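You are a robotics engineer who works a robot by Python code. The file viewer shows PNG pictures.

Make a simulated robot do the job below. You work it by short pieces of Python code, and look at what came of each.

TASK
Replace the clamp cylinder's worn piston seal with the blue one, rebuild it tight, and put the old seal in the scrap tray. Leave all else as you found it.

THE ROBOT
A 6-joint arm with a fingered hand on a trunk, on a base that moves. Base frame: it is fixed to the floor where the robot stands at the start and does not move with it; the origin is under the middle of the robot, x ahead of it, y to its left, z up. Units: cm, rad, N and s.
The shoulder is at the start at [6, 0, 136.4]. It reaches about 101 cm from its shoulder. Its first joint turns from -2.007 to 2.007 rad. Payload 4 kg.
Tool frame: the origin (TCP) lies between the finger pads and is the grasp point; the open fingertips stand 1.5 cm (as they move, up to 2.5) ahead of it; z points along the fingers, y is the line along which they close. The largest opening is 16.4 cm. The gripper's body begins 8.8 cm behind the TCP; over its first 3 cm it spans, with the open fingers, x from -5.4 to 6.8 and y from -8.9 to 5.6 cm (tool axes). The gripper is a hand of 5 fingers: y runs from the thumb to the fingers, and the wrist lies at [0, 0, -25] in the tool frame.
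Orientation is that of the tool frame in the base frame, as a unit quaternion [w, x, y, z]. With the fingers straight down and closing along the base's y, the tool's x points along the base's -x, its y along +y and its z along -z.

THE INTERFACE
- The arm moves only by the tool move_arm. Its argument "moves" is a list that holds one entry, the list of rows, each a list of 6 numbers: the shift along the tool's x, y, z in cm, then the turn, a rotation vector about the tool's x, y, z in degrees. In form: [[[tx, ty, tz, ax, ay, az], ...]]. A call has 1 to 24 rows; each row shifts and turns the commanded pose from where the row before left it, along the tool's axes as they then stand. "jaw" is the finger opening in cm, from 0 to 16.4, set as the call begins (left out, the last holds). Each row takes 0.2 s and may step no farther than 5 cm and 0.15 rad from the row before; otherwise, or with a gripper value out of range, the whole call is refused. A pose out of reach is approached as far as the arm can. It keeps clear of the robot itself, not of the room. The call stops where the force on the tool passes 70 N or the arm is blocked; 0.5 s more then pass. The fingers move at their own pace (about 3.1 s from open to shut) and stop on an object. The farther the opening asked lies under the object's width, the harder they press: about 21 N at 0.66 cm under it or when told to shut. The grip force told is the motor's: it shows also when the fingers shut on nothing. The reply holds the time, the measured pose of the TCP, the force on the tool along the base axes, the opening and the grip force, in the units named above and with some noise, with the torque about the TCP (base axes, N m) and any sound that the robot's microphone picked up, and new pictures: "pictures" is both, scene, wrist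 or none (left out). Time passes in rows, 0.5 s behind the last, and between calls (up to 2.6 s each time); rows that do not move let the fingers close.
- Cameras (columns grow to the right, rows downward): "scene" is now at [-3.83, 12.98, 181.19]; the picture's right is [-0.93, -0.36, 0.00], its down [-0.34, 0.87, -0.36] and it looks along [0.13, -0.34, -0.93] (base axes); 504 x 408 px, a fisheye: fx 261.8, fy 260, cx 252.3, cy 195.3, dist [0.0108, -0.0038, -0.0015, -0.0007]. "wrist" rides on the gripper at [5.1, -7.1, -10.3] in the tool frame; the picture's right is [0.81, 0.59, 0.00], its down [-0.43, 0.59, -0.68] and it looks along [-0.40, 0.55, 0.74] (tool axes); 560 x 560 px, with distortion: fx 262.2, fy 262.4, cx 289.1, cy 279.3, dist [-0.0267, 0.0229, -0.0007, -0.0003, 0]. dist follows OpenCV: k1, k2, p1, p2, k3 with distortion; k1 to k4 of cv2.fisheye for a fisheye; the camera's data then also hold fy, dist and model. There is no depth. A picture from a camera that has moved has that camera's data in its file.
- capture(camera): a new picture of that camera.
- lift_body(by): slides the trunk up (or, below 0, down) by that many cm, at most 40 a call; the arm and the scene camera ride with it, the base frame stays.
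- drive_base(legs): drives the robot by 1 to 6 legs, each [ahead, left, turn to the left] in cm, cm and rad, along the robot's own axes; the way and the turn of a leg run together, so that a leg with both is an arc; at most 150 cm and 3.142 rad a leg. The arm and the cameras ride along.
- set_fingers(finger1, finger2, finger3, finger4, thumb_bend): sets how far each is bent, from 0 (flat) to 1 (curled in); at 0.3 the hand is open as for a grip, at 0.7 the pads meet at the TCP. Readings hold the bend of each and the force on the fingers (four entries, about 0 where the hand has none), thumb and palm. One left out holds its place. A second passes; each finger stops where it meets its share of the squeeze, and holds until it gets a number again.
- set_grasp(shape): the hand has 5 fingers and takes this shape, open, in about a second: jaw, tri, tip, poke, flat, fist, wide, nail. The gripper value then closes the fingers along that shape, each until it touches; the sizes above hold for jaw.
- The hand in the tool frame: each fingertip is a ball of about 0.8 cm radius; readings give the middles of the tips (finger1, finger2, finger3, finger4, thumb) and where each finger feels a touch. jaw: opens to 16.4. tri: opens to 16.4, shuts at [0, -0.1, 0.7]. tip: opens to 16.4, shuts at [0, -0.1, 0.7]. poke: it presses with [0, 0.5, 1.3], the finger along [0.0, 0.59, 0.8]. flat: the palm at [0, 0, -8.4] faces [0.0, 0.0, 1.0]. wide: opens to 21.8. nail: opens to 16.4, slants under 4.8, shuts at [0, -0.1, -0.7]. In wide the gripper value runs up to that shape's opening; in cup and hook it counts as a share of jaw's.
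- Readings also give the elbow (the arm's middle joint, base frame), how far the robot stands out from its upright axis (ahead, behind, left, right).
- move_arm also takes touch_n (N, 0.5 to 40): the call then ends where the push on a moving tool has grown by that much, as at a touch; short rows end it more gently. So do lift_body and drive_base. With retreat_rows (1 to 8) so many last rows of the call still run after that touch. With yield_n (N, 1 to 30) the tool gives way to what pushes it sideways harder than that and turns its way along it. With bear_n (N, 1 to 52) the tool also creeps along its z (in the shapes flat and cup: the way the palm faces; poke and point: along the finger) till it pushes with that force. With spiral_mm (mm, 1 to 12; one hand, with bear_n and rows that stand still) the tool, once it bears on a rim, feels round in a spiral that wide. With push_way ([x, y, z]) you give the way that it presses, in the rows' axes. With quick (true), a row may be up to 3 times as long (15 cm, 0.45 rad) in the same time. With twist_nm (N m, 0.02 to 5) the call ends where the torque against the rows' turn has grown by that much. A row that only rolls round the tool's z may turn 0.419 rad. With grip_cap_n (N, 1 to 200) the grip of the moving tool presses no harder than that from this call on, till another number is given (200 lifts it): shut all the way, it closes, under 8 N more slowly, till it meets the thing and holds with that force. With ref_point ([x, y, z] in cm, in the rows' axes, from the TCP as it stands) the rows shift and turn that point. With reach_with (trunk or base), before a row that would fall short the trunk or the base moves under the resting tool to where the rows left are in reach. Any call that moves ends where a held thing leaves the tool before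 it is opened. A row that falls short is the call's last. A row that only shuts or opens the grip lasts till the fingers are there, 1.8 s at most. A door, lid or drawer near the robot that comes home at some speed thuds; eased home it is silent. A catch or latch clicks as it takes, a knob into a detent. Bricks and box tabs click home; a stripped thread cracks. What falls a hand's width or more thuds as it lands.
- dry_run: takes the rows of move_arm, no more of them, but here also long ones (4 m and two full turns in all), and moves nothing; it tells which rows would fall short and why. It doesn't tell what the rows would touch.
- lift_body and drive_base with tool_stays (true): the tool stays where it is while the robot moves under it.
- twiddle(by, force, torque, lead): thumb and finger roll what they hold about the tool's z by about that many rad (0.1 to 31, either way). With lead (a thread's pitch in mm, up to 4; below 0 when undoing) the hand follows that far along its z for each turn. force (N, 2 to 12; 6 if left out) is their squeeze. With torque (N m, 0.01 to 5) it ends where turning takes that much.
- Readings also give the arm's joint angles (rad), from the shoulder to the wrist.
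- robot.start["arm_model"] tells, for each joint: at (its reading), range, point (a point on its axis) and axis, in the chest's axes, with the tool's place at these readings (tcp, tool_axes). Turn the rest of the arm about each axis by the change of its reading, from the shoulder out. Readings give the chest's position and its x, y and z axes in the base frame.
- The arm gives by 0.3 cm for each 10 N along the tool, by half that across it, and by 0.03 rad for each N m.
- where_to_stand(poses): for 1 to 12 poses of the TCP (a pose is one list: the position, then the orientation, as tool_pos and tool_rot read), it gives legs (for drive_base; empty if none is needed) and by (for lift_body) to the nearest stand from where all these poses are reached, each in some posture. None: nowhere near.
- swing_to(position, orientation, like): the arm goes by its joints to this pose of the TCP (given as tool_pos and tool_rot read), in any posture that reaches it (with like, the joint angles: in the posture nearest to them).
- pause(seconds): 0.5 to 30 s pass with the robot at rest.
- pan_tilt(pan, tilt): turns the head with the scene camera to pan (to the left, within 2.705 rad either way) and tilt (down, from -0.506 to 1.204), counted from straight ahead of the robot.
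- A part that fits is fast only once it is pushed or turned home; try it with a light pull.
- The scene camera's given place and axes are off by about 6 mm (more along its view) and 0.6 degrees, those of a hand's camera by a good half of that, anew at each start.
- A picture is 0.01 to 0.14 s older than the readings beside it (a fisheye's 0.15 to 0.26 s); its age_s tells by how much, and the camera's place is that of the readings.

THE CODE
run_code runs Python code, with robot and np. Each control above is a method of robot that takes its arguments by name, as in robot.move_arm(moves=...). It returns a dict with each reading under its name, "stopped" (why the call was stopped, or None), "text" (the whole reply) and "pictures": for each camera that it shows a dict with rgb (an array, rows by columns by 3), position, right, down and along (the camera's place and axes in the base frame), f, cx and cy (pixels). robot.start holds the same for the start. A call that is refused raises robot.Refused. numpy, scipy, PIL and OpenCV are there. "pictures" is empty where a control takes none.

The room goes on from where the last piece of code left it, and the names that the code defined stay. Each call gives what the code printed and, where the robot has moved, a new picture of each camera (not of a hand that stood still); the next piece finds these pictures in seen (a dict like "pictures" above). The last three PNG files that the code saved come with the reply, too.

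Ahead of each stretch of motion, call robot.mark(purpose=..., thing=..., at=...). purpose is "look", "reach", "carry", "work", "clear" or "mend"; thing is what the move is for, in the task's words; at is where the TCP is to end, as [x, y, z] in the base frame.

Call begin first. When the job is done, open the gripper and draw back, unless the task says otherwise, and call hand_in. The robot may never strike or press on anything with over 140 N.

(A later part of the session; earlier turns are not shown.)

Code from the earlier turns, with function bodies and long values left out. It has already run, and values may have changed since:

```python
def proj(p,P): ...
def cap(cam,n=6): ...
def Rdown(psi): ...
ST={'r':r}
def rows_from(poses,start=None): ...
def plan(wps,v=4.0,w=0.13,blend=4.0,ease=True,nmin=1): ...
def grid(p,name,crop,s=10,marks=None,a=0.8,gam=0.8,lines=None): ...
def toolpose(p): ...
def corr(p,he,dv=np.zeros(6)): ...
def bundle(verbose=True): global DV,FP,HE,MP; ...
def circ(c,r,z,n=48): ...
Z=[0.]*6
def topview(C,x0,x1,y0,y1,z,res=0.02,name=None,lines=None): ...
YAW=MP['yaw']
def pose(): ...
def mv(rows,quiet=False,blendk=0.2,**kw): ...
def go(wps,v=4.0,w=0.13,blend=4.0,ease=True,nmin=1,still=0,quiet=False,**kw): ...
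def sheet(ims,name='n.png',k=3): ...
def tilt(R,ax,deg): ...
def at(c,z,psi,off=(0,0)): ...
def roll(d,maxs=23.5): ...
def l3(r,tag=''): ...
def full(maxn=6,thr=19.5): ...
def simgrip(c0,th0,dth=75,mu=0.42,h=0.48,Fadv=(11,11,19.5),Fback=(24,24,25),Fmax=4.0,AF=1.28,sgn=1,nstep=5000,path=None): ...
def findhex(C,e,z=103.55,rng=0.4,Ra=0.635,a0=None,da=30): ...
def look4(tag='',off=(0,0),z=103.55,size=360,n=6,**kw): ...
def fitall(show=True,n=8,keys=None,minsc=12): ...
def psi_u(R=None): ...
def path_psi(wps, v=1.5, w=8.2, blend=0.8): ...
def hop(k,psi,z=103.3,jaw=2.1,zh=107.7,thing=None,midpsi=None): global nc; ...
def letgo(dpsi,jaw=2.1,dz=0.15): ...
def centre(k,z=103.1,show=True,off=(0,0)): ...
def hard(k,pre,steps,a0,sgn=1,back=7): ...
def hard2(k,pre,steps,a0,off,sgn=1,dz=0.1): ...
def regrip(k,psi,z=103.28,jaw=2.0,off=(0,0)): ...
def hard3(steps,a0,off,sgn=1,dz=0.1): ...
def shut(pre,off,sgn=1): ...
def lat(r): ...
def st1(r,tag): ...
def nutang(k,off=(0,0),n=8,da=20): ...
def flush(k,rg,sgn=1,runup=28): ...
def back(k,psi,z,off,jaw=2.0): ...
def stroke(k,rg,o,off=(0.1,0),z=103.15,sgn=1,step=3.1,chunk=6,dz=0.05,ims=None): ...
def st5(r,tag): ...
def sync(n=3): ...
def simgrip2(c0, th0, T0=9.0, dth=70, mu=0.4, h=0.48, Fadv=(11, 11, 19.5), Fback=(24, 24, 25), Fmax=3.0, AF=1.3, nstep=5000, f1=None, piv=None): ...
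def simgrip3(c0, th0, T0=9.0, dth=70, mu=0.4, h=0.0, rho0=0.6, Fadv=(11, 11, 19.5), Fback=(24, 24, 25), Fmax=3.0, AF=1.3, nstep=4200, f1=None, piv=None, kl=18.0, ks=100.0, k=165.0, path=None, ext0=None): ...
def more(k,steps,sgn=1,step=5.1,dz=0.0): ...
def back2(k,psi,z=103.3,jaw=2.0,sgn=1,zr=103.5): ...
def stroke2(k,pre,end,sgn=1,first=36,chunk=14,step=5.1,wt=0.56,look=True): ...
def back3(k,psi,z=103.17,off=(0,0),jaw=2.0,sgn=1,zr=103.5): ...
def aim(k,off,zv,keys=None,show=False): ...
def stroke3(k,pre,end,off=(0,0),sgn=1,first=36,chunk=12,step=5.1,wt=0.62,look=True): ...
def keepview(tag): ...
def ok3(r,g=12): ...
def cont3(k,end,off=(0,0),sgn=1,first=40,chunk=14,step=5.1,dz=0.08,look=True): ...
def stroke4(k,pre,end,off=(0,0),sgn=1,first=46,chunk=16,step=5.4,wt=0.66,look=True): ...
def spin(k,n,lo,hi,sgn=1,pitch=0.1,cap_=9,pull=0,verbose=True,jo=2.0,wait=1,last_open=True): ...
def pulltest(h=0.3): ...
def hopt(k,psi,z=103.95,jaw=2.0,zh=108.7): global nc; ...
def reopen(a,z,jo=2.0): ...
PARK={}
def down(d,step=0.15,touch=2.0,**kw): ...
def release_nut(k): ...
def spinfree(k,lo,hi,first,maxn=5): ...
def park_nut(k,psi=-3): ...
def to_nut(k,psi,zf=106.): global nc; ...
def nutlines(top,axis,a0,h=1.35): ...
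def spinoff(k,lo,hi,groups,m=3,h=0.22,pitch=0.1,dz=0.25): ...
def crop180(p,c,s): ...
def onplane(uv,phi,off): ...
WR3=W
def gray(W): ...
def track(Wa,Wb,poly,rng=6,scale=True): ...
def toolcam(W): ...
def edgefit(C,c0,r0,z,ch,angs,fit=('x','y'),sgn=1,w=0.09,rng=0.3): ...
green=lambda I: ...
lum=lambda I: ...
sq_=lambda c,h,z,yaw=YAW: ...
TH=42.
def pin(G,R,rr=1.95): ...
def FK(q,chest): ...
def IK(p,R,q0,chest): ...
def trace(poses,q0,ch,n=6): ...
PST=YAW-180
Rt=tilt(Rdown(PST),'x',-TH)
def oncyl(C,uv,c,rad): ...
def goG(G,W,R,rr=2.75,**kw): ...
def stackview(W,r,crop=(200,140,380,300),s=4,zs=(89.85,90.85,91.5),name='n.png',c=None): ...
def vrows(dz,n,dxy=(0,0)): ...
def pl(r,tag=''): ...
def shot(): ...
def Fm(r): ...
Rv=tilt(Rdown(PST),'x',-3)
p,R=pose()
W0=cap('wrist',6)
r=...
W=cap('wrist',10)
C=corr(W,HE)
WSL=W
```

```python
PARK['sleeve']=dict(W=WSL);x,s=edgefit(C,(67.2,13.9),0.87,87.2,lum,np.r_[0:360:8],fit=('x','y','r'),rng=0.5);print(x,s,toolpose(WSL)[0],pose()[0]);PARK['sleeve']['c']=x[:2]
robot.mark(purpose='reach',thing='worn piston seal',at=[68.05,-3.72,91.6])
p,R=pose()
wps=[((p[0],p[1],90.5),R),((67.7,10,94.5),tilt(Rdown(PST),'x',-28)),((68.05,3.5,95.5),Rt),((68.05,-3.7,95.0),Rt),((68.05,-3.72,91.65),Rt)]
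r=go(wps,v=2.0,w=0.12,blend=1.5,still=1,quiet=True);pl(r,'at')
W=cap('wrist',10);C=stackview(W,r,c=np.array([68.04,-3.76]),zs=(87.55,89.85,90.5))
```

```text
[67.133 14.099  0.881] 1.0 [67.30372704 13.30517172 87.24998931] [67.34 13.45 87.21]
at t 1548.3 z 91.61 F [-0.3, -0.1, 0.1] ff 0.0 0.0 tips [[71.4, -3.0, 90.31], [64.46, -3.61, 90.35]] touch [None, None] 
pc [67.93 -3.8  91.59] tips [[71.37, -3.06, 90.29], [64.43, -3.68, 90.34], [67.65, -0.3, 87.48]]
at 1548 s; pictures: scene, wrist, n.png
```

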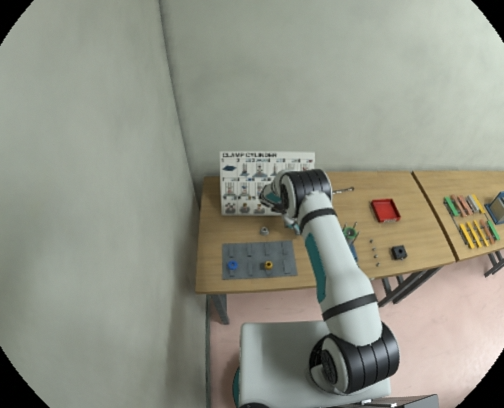

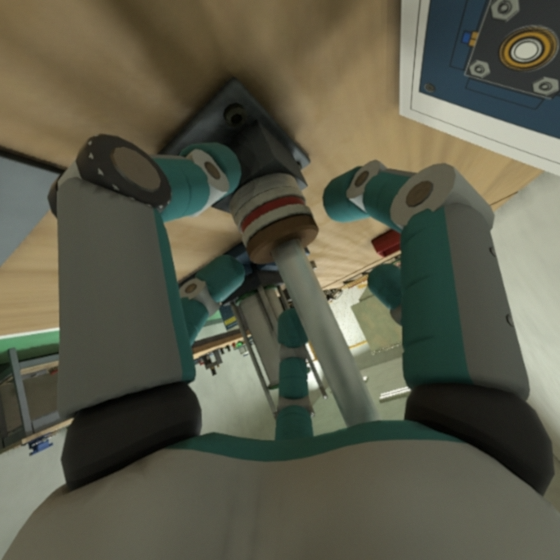

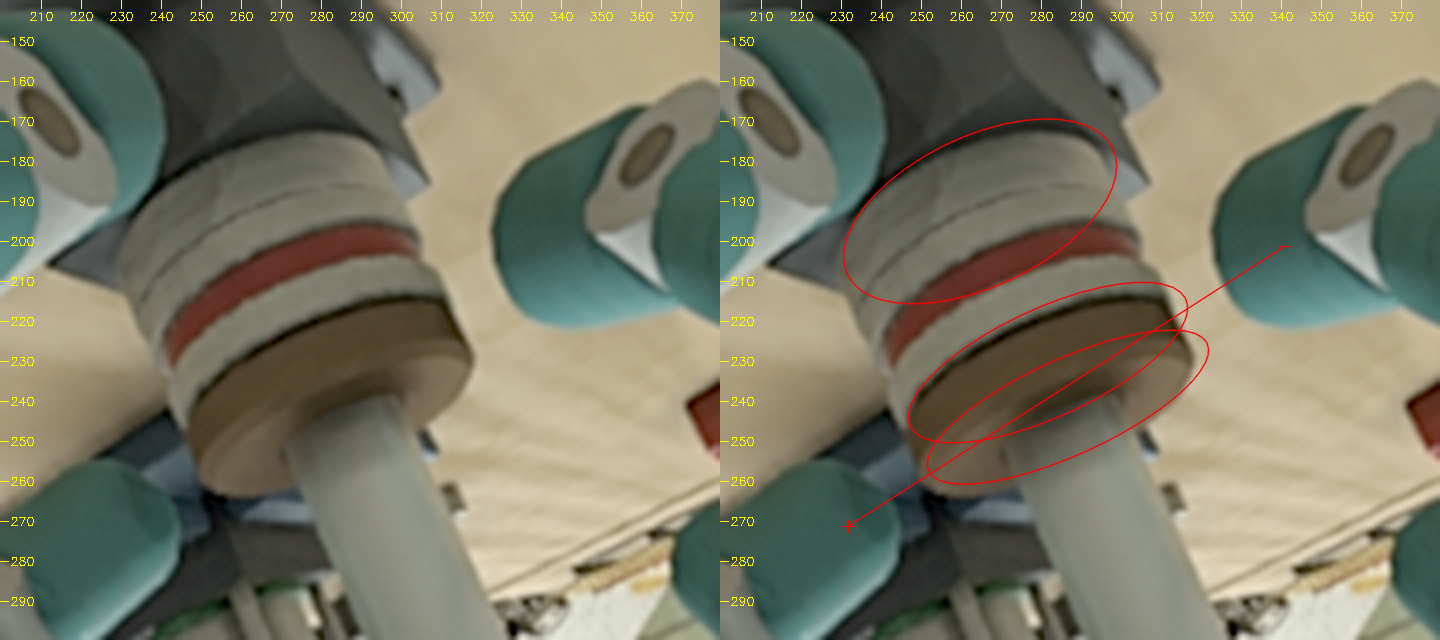

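```python
r=mv(vrows(0.22,1,(-0.03,0.05)),blendk=0,quiet=True,grip_cap_n=12)
for i in range(4):
    r=robot.set_fingers(finger1=0.68,finger4=0.68);ST['r']=r;pl(r)
    if min(r['finger forces'][0],r['finger forces'][3])>2.6: break
W0=cap('wrist',6)
robot.mark(purpose='work',thing='worn piston seal (slide it up the rod)',at=[68.0,-3.7,107.0])
r=mv(vrows(0.45,3)+[Z]*2,blendk=0,quiet=True);pl(r,'lift')
W=cap('wrist',8);C=corr(W,HE)
sheet([grid(corr(W0,HE),None,(200,120,370,320),4.2,gam=0.55),grid(C,None,(200,120,370,320),4.2,gam=0.55)],k=2)
```

```text
t 1550.1 z 91.96 F [-0.16, 0.12, -0.14] ff 0.1 0.0 tips [[70.77, -3.5, 90.7], [65.36, -3.99, 90.64]] touch [None, None] 
 t 1551.0 z 91.98 F [-0.22, 0.72, 0.21] ff 1.6 2.0 tips [[70.52, -3.57, 90.8], [65.53, -3.94, 90.79]] touch [[69.87, -3.61, 90.65], [66.11, -3.97, 90.59]] 
 t 1551.9 z 91.99 F [-0.14, 0.96, 0.63] ff 2.0 2.4 tips [[70.58, -3.71, 90.65], [65.49, -4.09, 90.61]] touch [[69.96, -3.75, 90.62], [66.14, -4.04, 90.57]] 
 t 1552.8 z 92.02 F [-0.02, 1.46, 0.88] ff 3.2 3.4 tips [[70.59, -3.66, 90.68], [65.5, -4.04, 90.64]] touch [[69.91, -3.71, 90.64], [66.13, -3.99, 90.76]] 
lift t 1553.9 z 92.33 F [-0.28, 0.92, -0.14] ff 2.7 3.0 tips [[70.51, -3.74, 90.99], [65.42, -4.12, 90.95]] touch [[69.88, -3.77, 90.86], [66.17, -4.02, 90.95]]
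at 1554 s; pictures: scene, wrist, n.png
```

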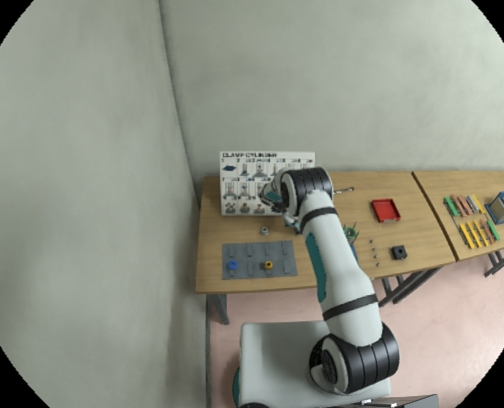

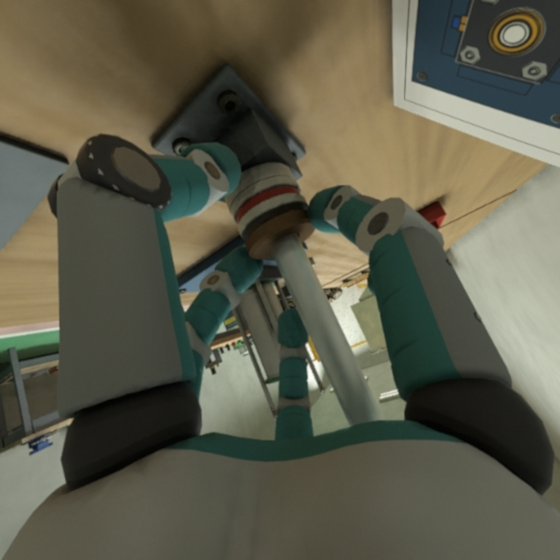

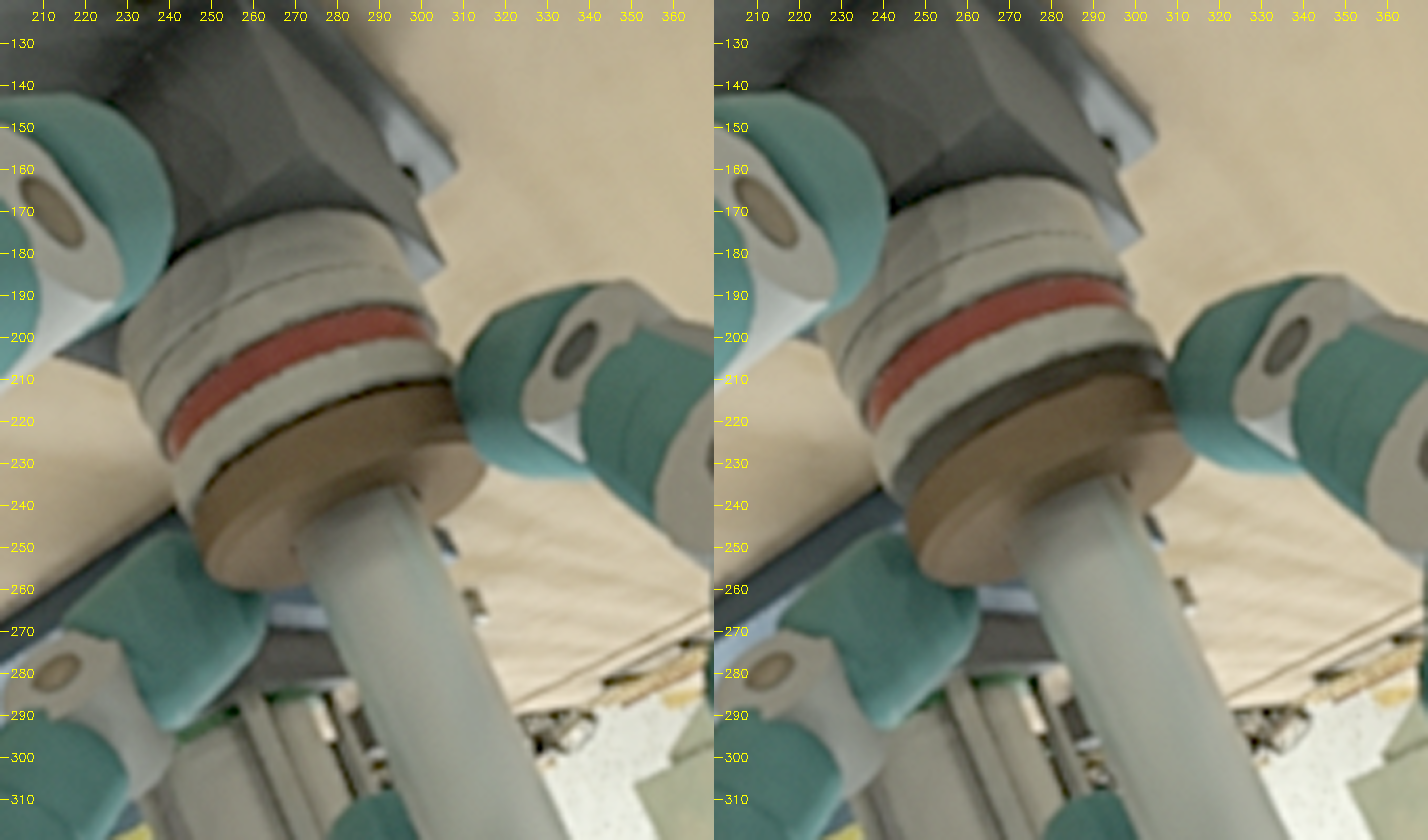

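```python
r=mv(vrows(1.0,2,(0.03,0.15))+vrows(6.5,10),blendk=0,quiet=True,touch_n=2.5);pl(r,'lift')
if not r['stopped']:
    r=mv(vrows(7.8,12),blendk=0,quiet=True,touch_n=2.5);pl(r,'lift')
W=cap('wrist',8);C=corr(W,HE);WO1=W
grid(C,'a.png',(170,100,420,320),4.2,gam=0.55)
C3=corr(WR3,HE);topview(C3,66,92,-62,-36,87.7,res=0.04,name='b.png')
ch=np.array(r['chest position']);q0=np.array(r['joint angles'])
for az in(-70,-60,-50,-40):
  for xy in((77,-47.5),(78,-48.5)):
    R_=tilt(Rdown(az-90),'x',-TH);print(az,xy,trace([(np.array([74,-25,106.]),tilt(Rdown((az-90+PST)/2),'x',-TH)),pin((*xy,97),R_,2.6),pin((*xy,89.5),R_,2.6)],q0,ch,n=3)[1:])
```

```text
lift t 1557.3 z 99.64 F [-0.4, 0.4, -0.4] ff 2.9 2.7 tips [[70.48, -3.66, 98.3], [65.46, -4.03, 98.35]] touch [[69.85, -3.69, 98.15], [66.15, -4.01, 98.44]] 
lift t 1560.8 z 107.55 F [-0.1, -0.7, -0.7] ff 2.7 2.8 tips [[70.58, -3.63, 106.21], [65.56, -4.0, 106.26]] touch [[69.88, -3.74, 106.1], [66.29, -4.01, 106.25]] 
-70 (77, -47.5) [([0.46, 1.59, 0.47, -0.82, 0.68, 1.31], np.float64(0.0)), ([0.46, 1.83, 0.21, -0.8, 0.68, 1.28], np.float64(0.00112))]
-70 (78, -48.5) [([0.47, 1.73, 0.21, -0.72, 0.76, 1.17], np.float64(0.00015)), ([0.47, 1.82, 0.21, -0.8, 0.66, 1.27], np.float64(0.00352))]
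-60 (77, -47.5) [([0.49, 1.47, 0.71, -0.88, 0.47, 1.26], np.float64(0.0)), ([0.49, 1.81, 0.24, -0.73, 0.56, 1.08], np.float64(0.0))]
-60 (78, -48.5) [([0.5, 1.55, 0.54, -0.77, 0.53, 1.13], np.float64(0.0)), ([0.5, 1.83, 0.21, -0.71, 0.55, 1.05], np.float64(0.0007))]
-50 (77, -47.5) [([0.53, 1.41, 0.82, -0.85, 0.31, 1.08], np.float64(0.0)), ([0.53, 1.65, 0.56, -0.79, 0.32, 1.02], np.float64(0.0))]
-50 (78, -48.5) [([0.53, 1.47, 0.7, -0.71, 0.35, 0.93], np.float64(0.0)), ([0.53, 1.83, 0.21, -0.53, 0.46, 0.74], np.float64(0.0))]
-40 (77, -47.5) [([0.57, 1.38, 0.88, -0.52, 0.18, 0.61], np.float64(0.0)), ([0.57, 1.6, 0.64, -0.49, 0.19, 0.58], np.float64(0.0))]
-40 (78, -48.5) [([0.57, 1.44, 0.76, -0.38, 0.23, 0.46], np.float64(0.0)), ([0.57, 1.71, 0.44, -0.31, 0.28, 0.39], np.float64(0.0))]
at 1561 s; pictures: scene, wrist, a.png, b.png
```

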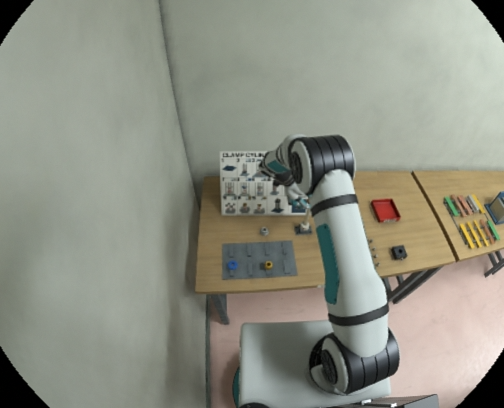

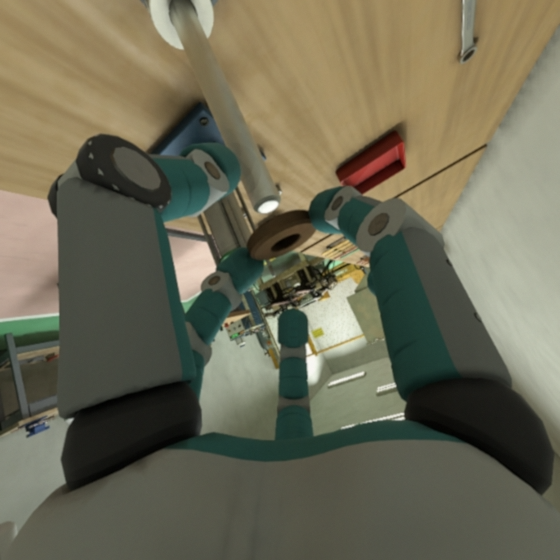

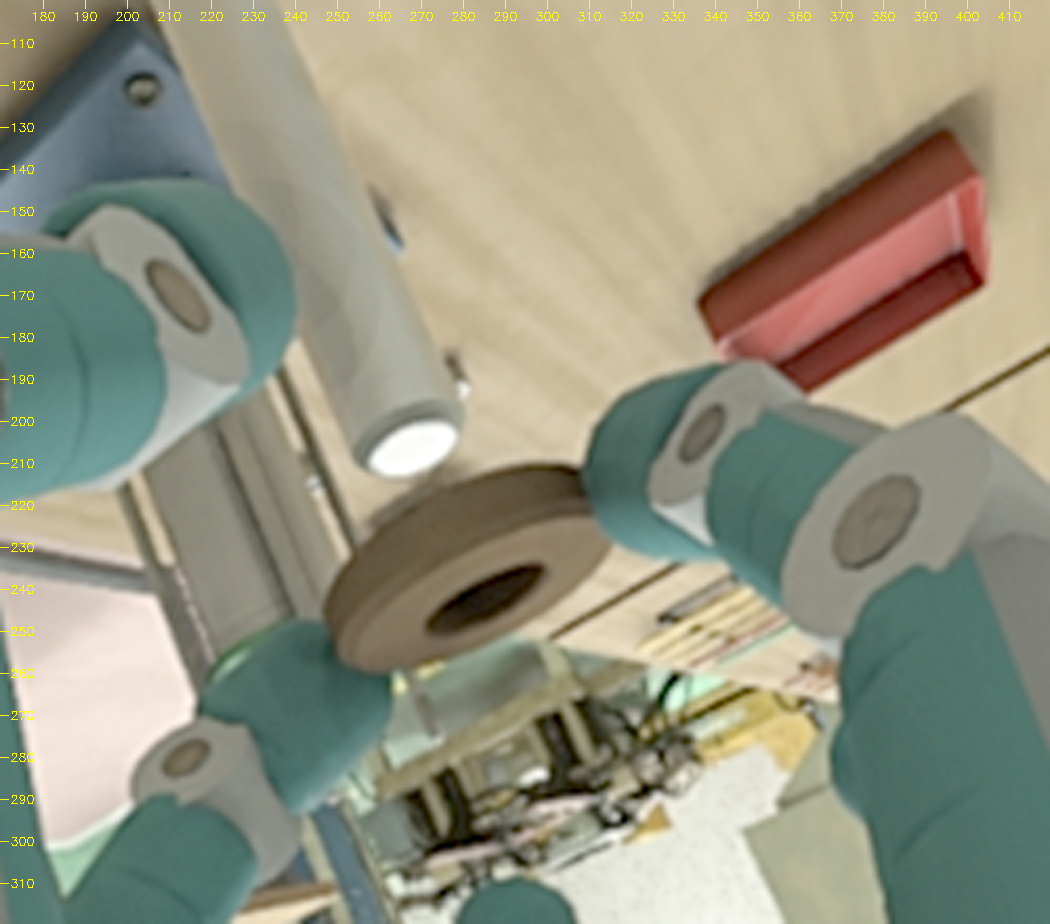

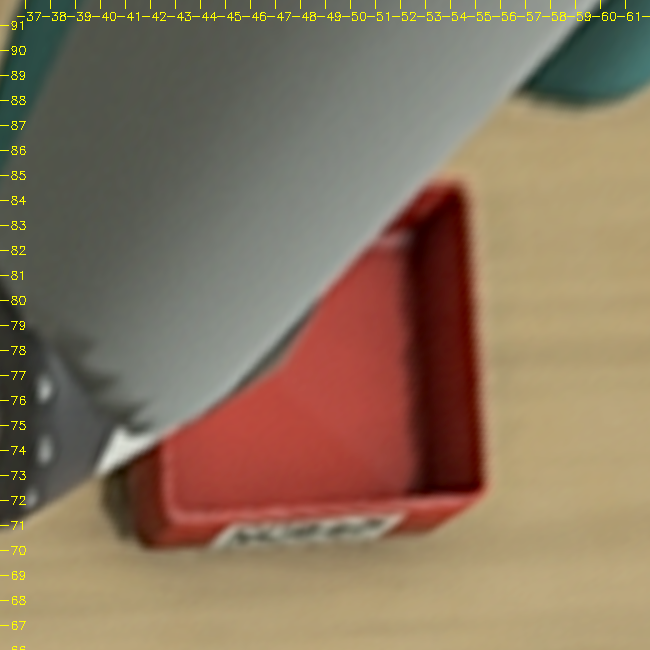

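```python
Rtr=tilt(Rdown(-50-90),'x',-TH);q=pin((77.4,-47.9,90.2),Rtr,2.6)[0]
robot.mark(purpose='carry',thing='worn piston seal (to the scrap tray)',at=q.round(2).tolist())
p,R=pose()
wps=[((p[0]+3.5,p[1]-0.5,109.2),R),((74,-25,107),tilt(Rdown(-160),'x',-TH)),pin((77.4,-47.9,98),Rtr,2.6),pin((77.4,-47.9,93),Rtr,2.6)]
rows=rows_from(plan(wps,3.2,0.1,3,True,1));print(len(rows),robot.dry_run(moves=[[list(map(float,x)) for x in rows[:24]]])['text'][:160])
r=go(wps,v=3.2,w=0.1,blend=3,quiet=True);pl(r,'over');print(r['joint angles'])
W0=cap('wrist',6)
if not r['stopped']:
    r=go([(q,Rtr)],v=0.6,touch_n=3,quiet=True);pl(r,'in');print(r['joint angles'],r['finger forces'])
W=cap('wrist',6)
sheet([grid(corr(w,HE),None,(60,0,460,400),1.8,gam=0.7) for w in(W0,W)],k=2)
```

```text
18 every row is in reach
fingertips at the last pose, as now bent (base frame): [[79.6, -46.7, 92.5], [82.2, -48.9, 96.3], [77.5, -53.0, 96.2], [75.8, -49.9, 92.6]
over t 1565.7 z 93.93 F [0.8, -0.4, -0.8] ff 2.6 2.7 tips [[79.67, -46.73, 92.61], [75.86, -50.02, 92.63]] touch [[79.18, -47.11, 92.44], [76.38, -49.54, 92.62]] 
[0.529, 1.532, 0.0, 0.682, -0.808, 0.305, 1.044]
in t 1567.3 z 91.28 F [-0.5, -0.2, 0.1] ff 2.6 2.8 tips [[79.82, -46.59, 89.96], [76.01, -49.88, 89.98]] touch [[79.4, -46.99, 89.85], [76.54, -49.39, 90.02]] 
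[0.529, 1.627, 0.0, 0.576, -0.777, 0.318, 1.012] [2.6, 0.1, 0.1, 2.8, 0.0, 0.1]
at 1567 s; pictures: scene, wrist, n.png
```

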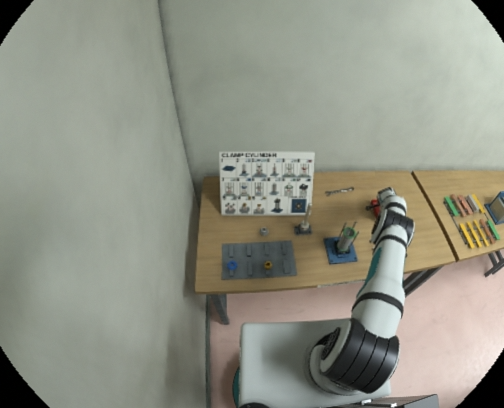

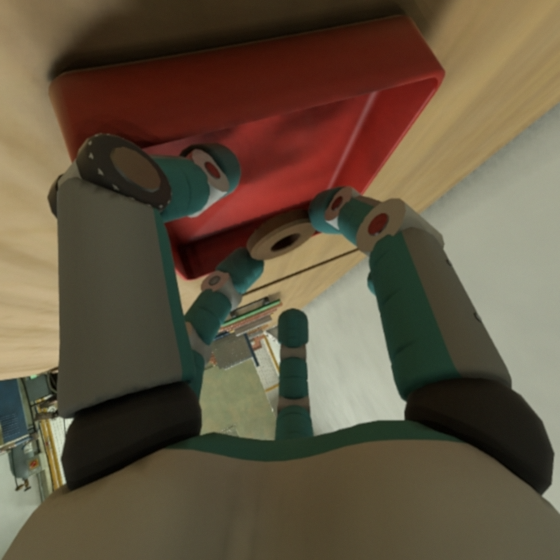

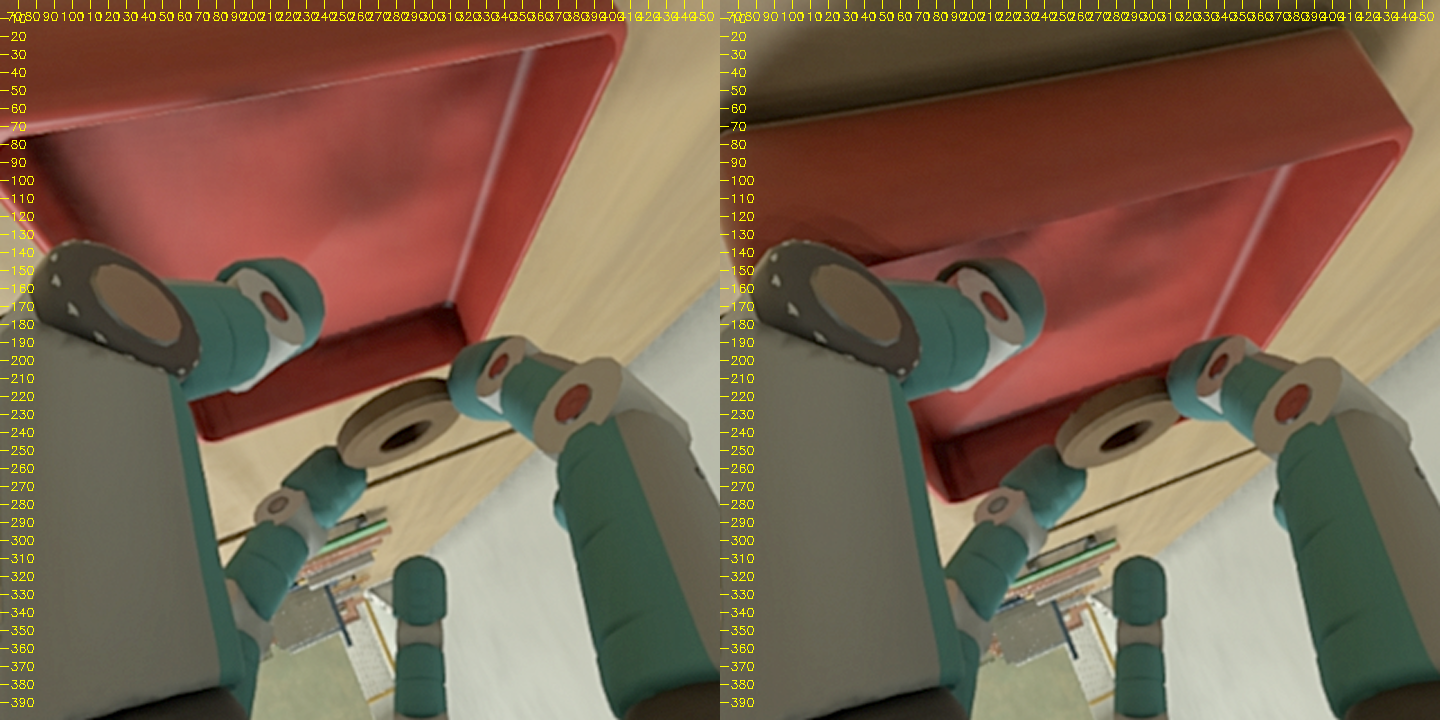

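```python
robot.mark(purpose='clear',thing='worn piston seal',at=[76,-46,100])
r=robot.set_fingers(finger1=0.55,finger4=0.55);ST['r']=r;pl(r,'open')
p,R=pose()
r=go([((p[0]-0.5,p[1]+0.5,98),R)],v=2.2,quiet=True);pl(r,'up')
W=cap('wrist',6);grid(corr(W,HE),'a.png',(60,0,460,300),3,gam=0.7);
```

```text
open t 1568.6 z 91.12 F [-0.01, -0.12, 0.07] ff 0.0 0.0 tips [[79.91, -45.8, 89.7], [74.78, -49.99, 89.66]] touch [None, None] 
up t 1570.0 z 97.84 F [-0.5, -0.6, -0.6] ff 0.1 0.1 tips [[79.5, -44.96, 96.62], [73.9, -49.72, 96.44]] touch [None, None]
at 1570 s; pictures: scene, wrist, a.png
```

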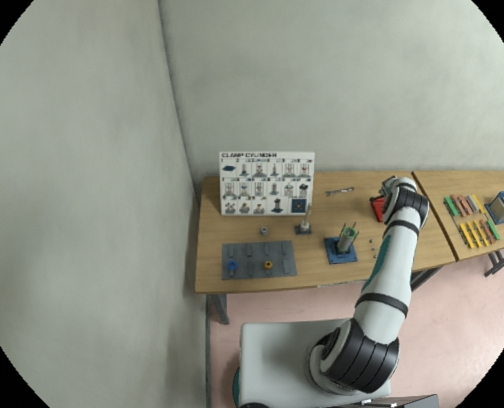

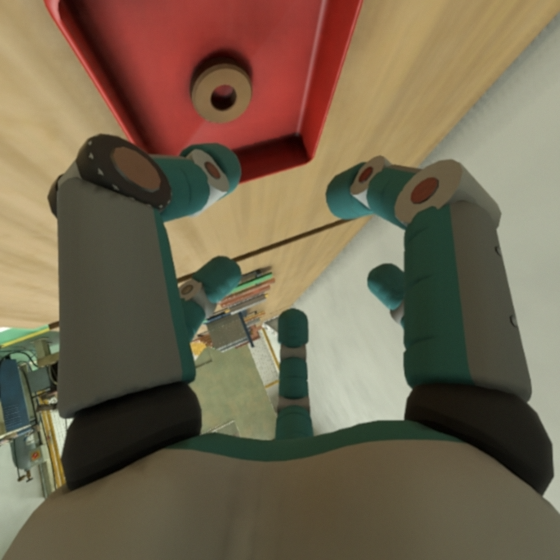

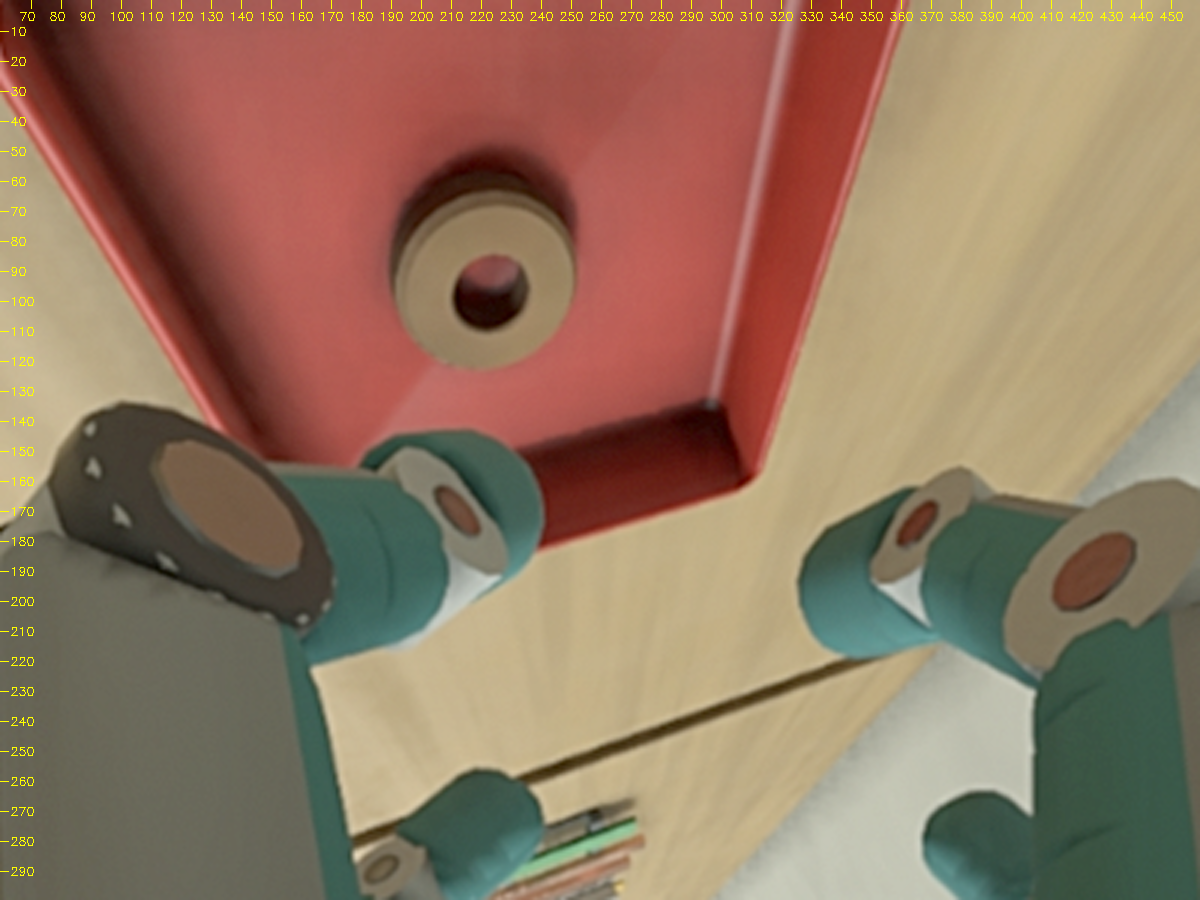

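```python
Rb=tilt(Rdown(YAW-90),'x',5);BS=np.array([49.7,27.6])
def pin2(G,R): return (np.array(G,float)-R@np.array([0,-0.8,0.95]),R)
robot.mark(purpose='reach',thing='blue seal',at=pin2((*BS,86.62),Rb)[0].round(2).tolist())
wps=[((71,-40,109),tilt(Rdown(-138),'x',-33)),((57,-8,113),tilt(Rdown(-112),'x',-12)),pin2((BS[0],BS[1]-3,103),tilt(Rdown(-90),'x',3)),pin2((*BS,91),Rb)]
rows=rows_from(plan(wps,4.6,0.1,6,True,1));print(len(rows),robot.dry_run(moves=[[list(map(float,x)) for x in rows[:24]]])['text'][:100])
r=go(wps,v=4.6,w=0.1,blend=6,quiet=True,still=1);pl(r,'over');print(r['joint angles'],r['bend'])
W=cap('wrist',12);C=corr(W,HE);WB1=W
L=[circ(BS,1.95,86.25),circ(BS,1.95,86.85),circ(BS,0.87,87.2)]
sheet([grid(C,None,(225,135,345,255),6,gam=0.6),grid(C,None,(225,135,345,255),6,gam=0.6,lines=[proj(C,l) for l in L])],k=2)
```

```text
22 every row is in reach
fingertips at the last pose, as now bent (base frame): [[49.2, 31.2, 91.4], [5
over t 1575.6 z 91.96 F [-0.7, 0.0, 0.4] ff 0.0 0.0 tips [[49.37, 31.3, 91.44], [49.74, 23.96, 91.26]] touch [None, None] 
[-0.531, 1.033, 0.0, 1.632, 0.086, 0.552, 0.394] [0.55, 0.48, 0.48, 0.55, 0.48]
at 1576 s; pictures: scene, wrist, n.png
```

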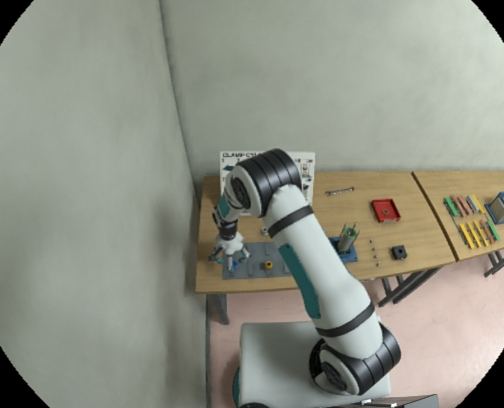

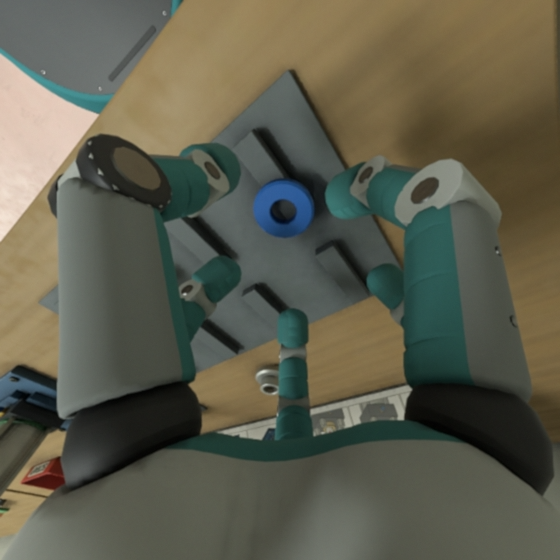

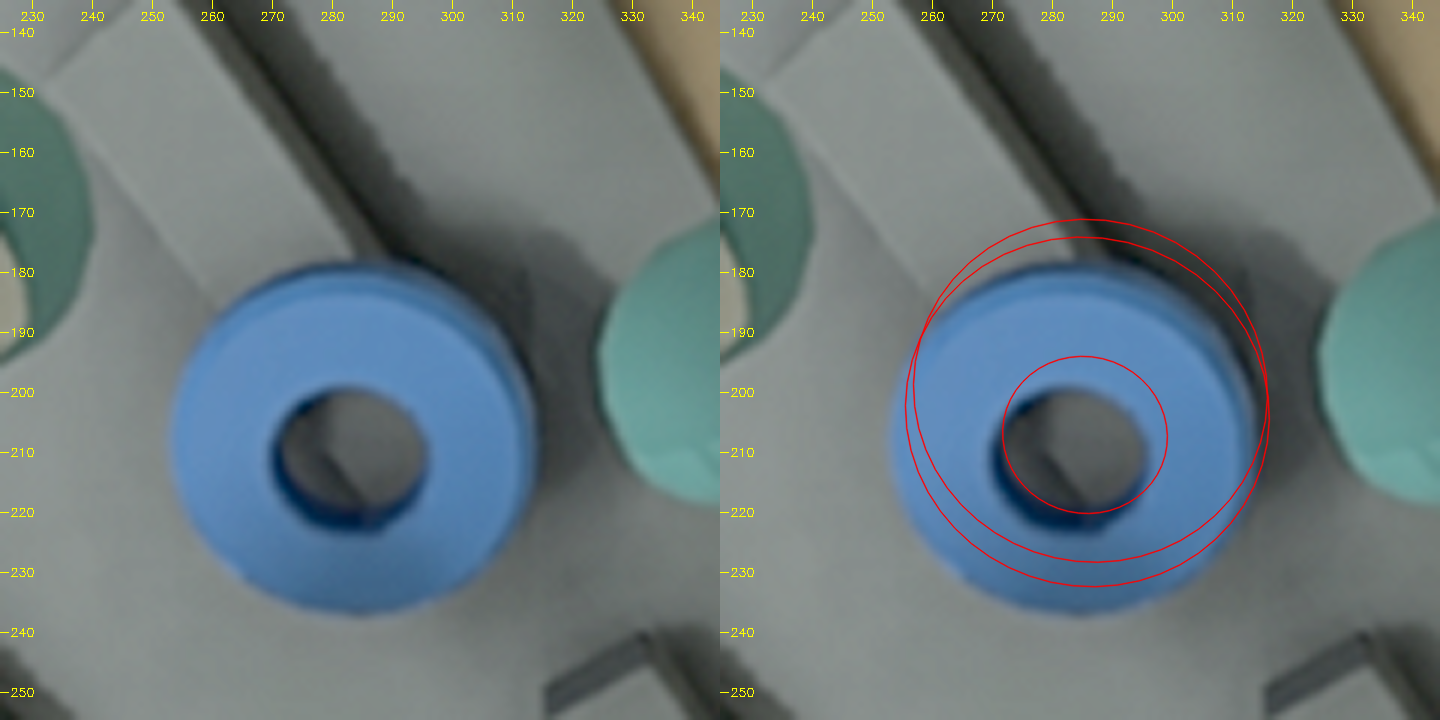

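```python
blue=lambda I:(I[...,2]-I[...,0])*1.5
x,s=edgefit(C,(50.0,27.6),0.87,87.12,lambda I:I[...,2],np.r_[0:360:6],fit=('x','y','r'),rng=0.4,w=0.07);print(x,s)
x2,s2=edgefit(C,(50.0,27.6),1.95,86.85,blue,np.r_[0:360:6],fit=('x','y','r'),rng=0.4,sgn=-1);print(x2,s2,toolpose(W)[0],pose()[0])
c=x[:2]
L=[circ(c,1.97,86.25),circ(c,1.97,86.85),circ(c,1.8,87.12),circ(c,x[2],87.12),circ(c,x[2],86.25)]
sheet([grid(C,None,(248,172,320,244),10,gam=0.7,a=1.2),grid(C,None,(248,172,320,244),10,gam=0.7,lines=[proj(C,l) for l in L])],k=2)
topview(C,43,57,22,33,86.22,res=0.02,name='a.png');
```

```text
[49.875 27.284  0.849] 0.88
[49.903 27.252  1.975] 0.94 [50.84759235 27.70043571 91.98456256] [50.61837952 27.65473955 91.8933283 ]
at 1576 s; pictures: n.png, a.png
```

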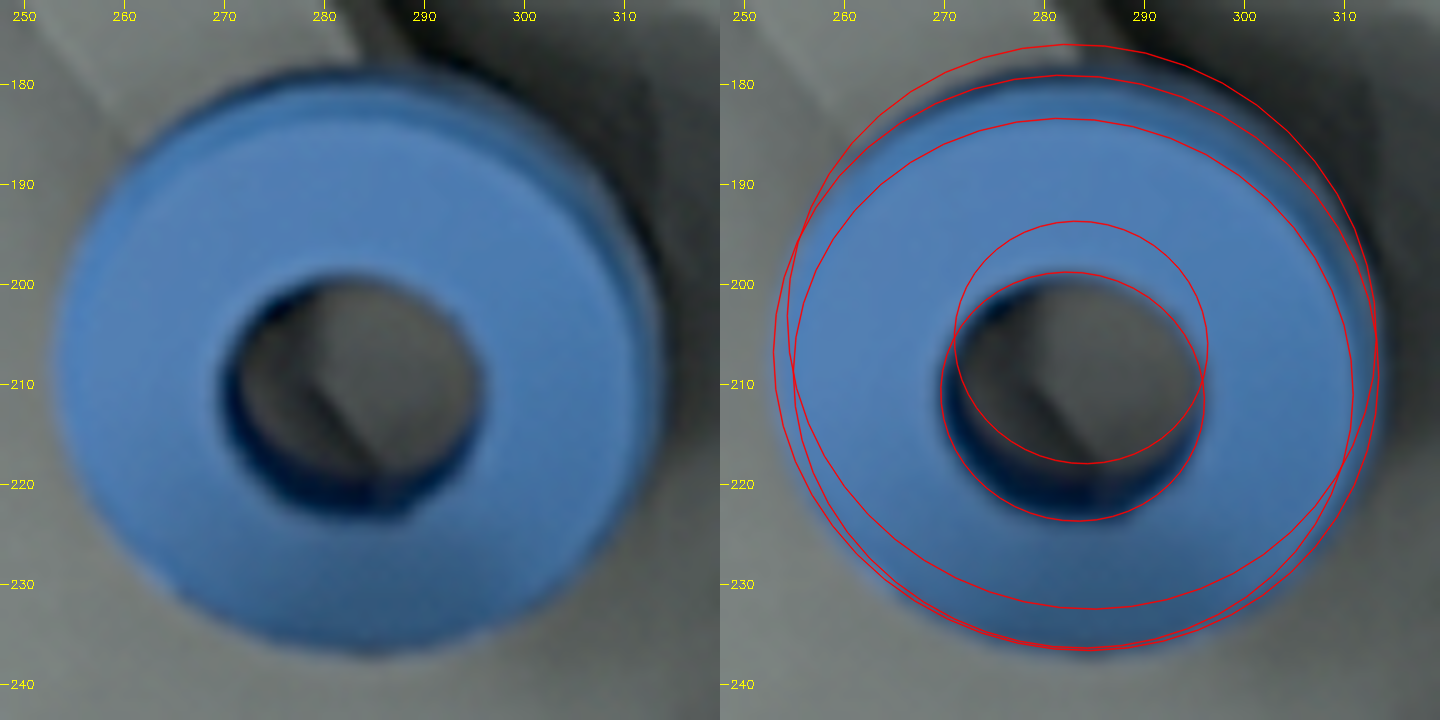

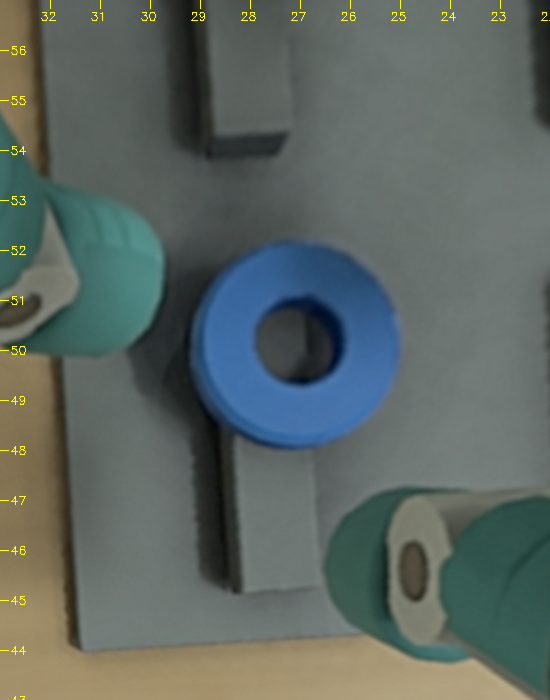

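```python
pc=toolpose(W)[0];q=pin2((49.89,27.27,86.6),Rb)[0];tgt=pose()[0]+(q-pc);tgt[2]=q[2];print(tgt)
r=go([(tgt+[0,0,1.5],Rb),(tgt,Rb)],v=1.2,blend=1,touch_n=3,quiet=True,still=1,grip_cap_n=12);pl(r,'down')
W0=cap('wrist',6)
for i in range(5):
    r=robot.set_fingers(finger1=0.68,finger4=0.68);ST['r']=r;pl(r)
    if min(r['finger forces'][0],r['finger forces'][3])>2.6: break
W1_=cap('wrist',6)
robot.mark(purpose='carry',thing='blue seal',at=[68.0,-3.7,91.7])
r=mv(vrows(1.5,3),blendk=0,quiet=True);pl(r,'lift')
W=cap('wrist',10);WB2=W
sheet([grid(corr(w,HE),None,(220,170,350,300),3.7,gam=0.6) for w in(W0,W1_,W)])
```

```text
[50.53876158 27.28022827 87.47666037]
down t 1577.7 z 87.47 F [-1.0, 0.1, -0.1] ff 0.0 0.1 tips [[49.09, 30.89, 86.94], [49.46, 23.55, 86.78]] touch [None, None] 
 t 1579.0 z 87.47 F [0.07, 0.1, -0.3] ff 0.1 0.0 tips [[49.25, 30.09, 86.63], [49.61, 24.34, 86.53]] touch [None, None] 
 t 1579.9 z 87.5 F [-0.03, 0.12, 0.18] ff 1.7 1.9 tips [[49.43, 29.78, 86.56], [49.73, 24.52, 86.58]] touch [[49.6, 29.01, 86.59], [49.77, 25.25, 86.56]] 
 t 1580.8 z 87.63 F [-0.43, -0.27, 1.62] ff 2.3 2.4 tips [[49.58, 29.68, 86.67], [49.9, 24.66, 86.65]] touch [[49.82, 29.12, 86.61], [49.86, 25.29, 86.61]] 
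 t 1581.7 z 87.63 F [-0.25, -0.04, 2.42] ff 3.7 3.8 tips [[49.58, 29.68, 86.67], [49.97, 24.73, 86.65]] touch [[49.79, 29.12, 86.64], [49.97, 25.27, 86.57]] 
lift t 1582.7 z 88.98 F [0.3, 0.3, -0.1] ff 3.3 3.4 tips [[49.65, 29.72, 87.99], [49.88, 24.76, 87.99]] touch [[49.79, 29.13, 88.0], [49.88, 25.23, 87.96]]
at 1583 s; pictures: scene, wrist, n.png
```

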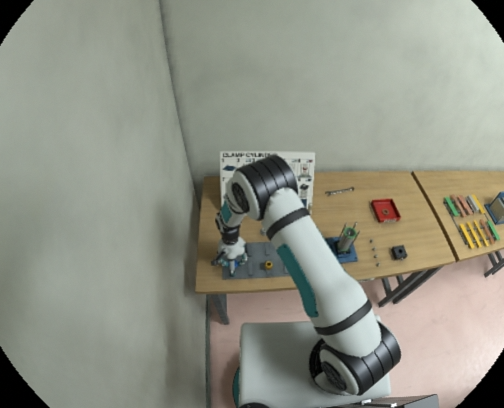

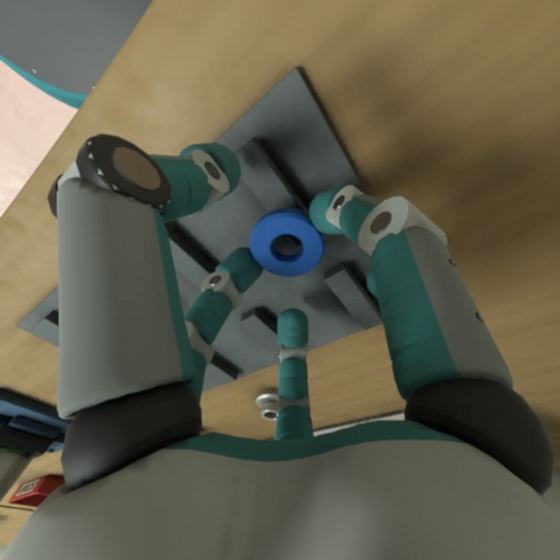

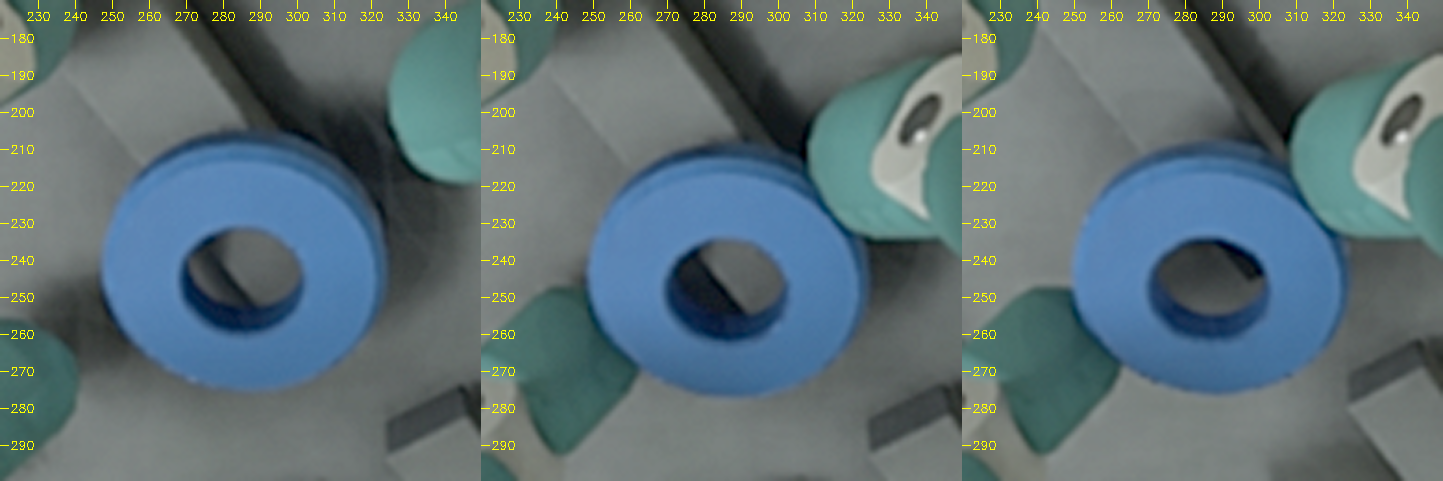

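```python
Rb2=tilt(Rdown(PST),'x',5)
p,R=pose()
wps=[((p[0],p[1]-0.5,97),R),((59,12,108.5),tilt(Rdown(-135),'x',5)),pin2((68.04,-2.5,109.2),Rb2),pin2((68.04,-3.76,108.4),Rb2)]
r=go(wps,v=3.2,w=0.14,blend=3,quiet=True,still=2);pl(r,'over')
W=cap('wrist',14);C=corr(W,HE);WB3=W;pc,Rc=toolpose(W);zp=(pc+Rc@np.array([0,-0.8,0.98]))[2];print(pc,zp)
xs,s=edgefit(C,(68.04,-3.76),0.85,zp+0.5,lambda I:I[...,2],np.r_[0:360:6],fit=('x','y','r'),rng=0.3,w=0.06);print('hole',xs,s)
xo,s=edgefit(C,xs[:2],1.97,zp+0.22,blue,np.r_[50:110:5,215:330:5],fit=('x','y','r'),rng=0.2,sgn=-1);print('outer',xo,s)
xr,s=edgefit(C,(68.04,-3.76),0.6,104.1,lum,np.r_[0:360:8],fit=('x','y','r'),rng=0.3,sgn=-1,w=0.06);print('rod',xr,s)
L=[circ(xs[:2],xs[2],zp+0.5),circ(xs[:2],xs[2],zp-0.35),circ(xs[:2],1.97,zp+0.22),circ(xs[:2],1.97,zp-0.35),circ(xr[:2],xr[2],104.1),circ(xr[:2],0.8,103.9)]
sheet([grid(C,None,(240,160,335,285),7.5,gam=0.7),grid(C,None,(240,160,335,285),7.5,gam=0.7,lines=[proj(C,l) for l in L])],k=2)
```

```text
over t 1586.4 z 109.27 F [0.13, 0.08, 0.16] ff 3.3 3.4 tips [[70.57, -3.83, 108.27], [65.62, -4.06, 108.29]] touch [[70.05, -3.9, 108.13], [66.26, -4.04, 108.24]] 
[ 68.13233018  -4.79809703 109.35995322] 108.45455778177003
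hole [68.133 -4.105  0.86 ] 0.84
outer [68.09  -4.095  2.012] 0.92
rod [68.011 -3.577  0.415] 0.8
at 1586 s; pictures: scene, wrist, n.png
```

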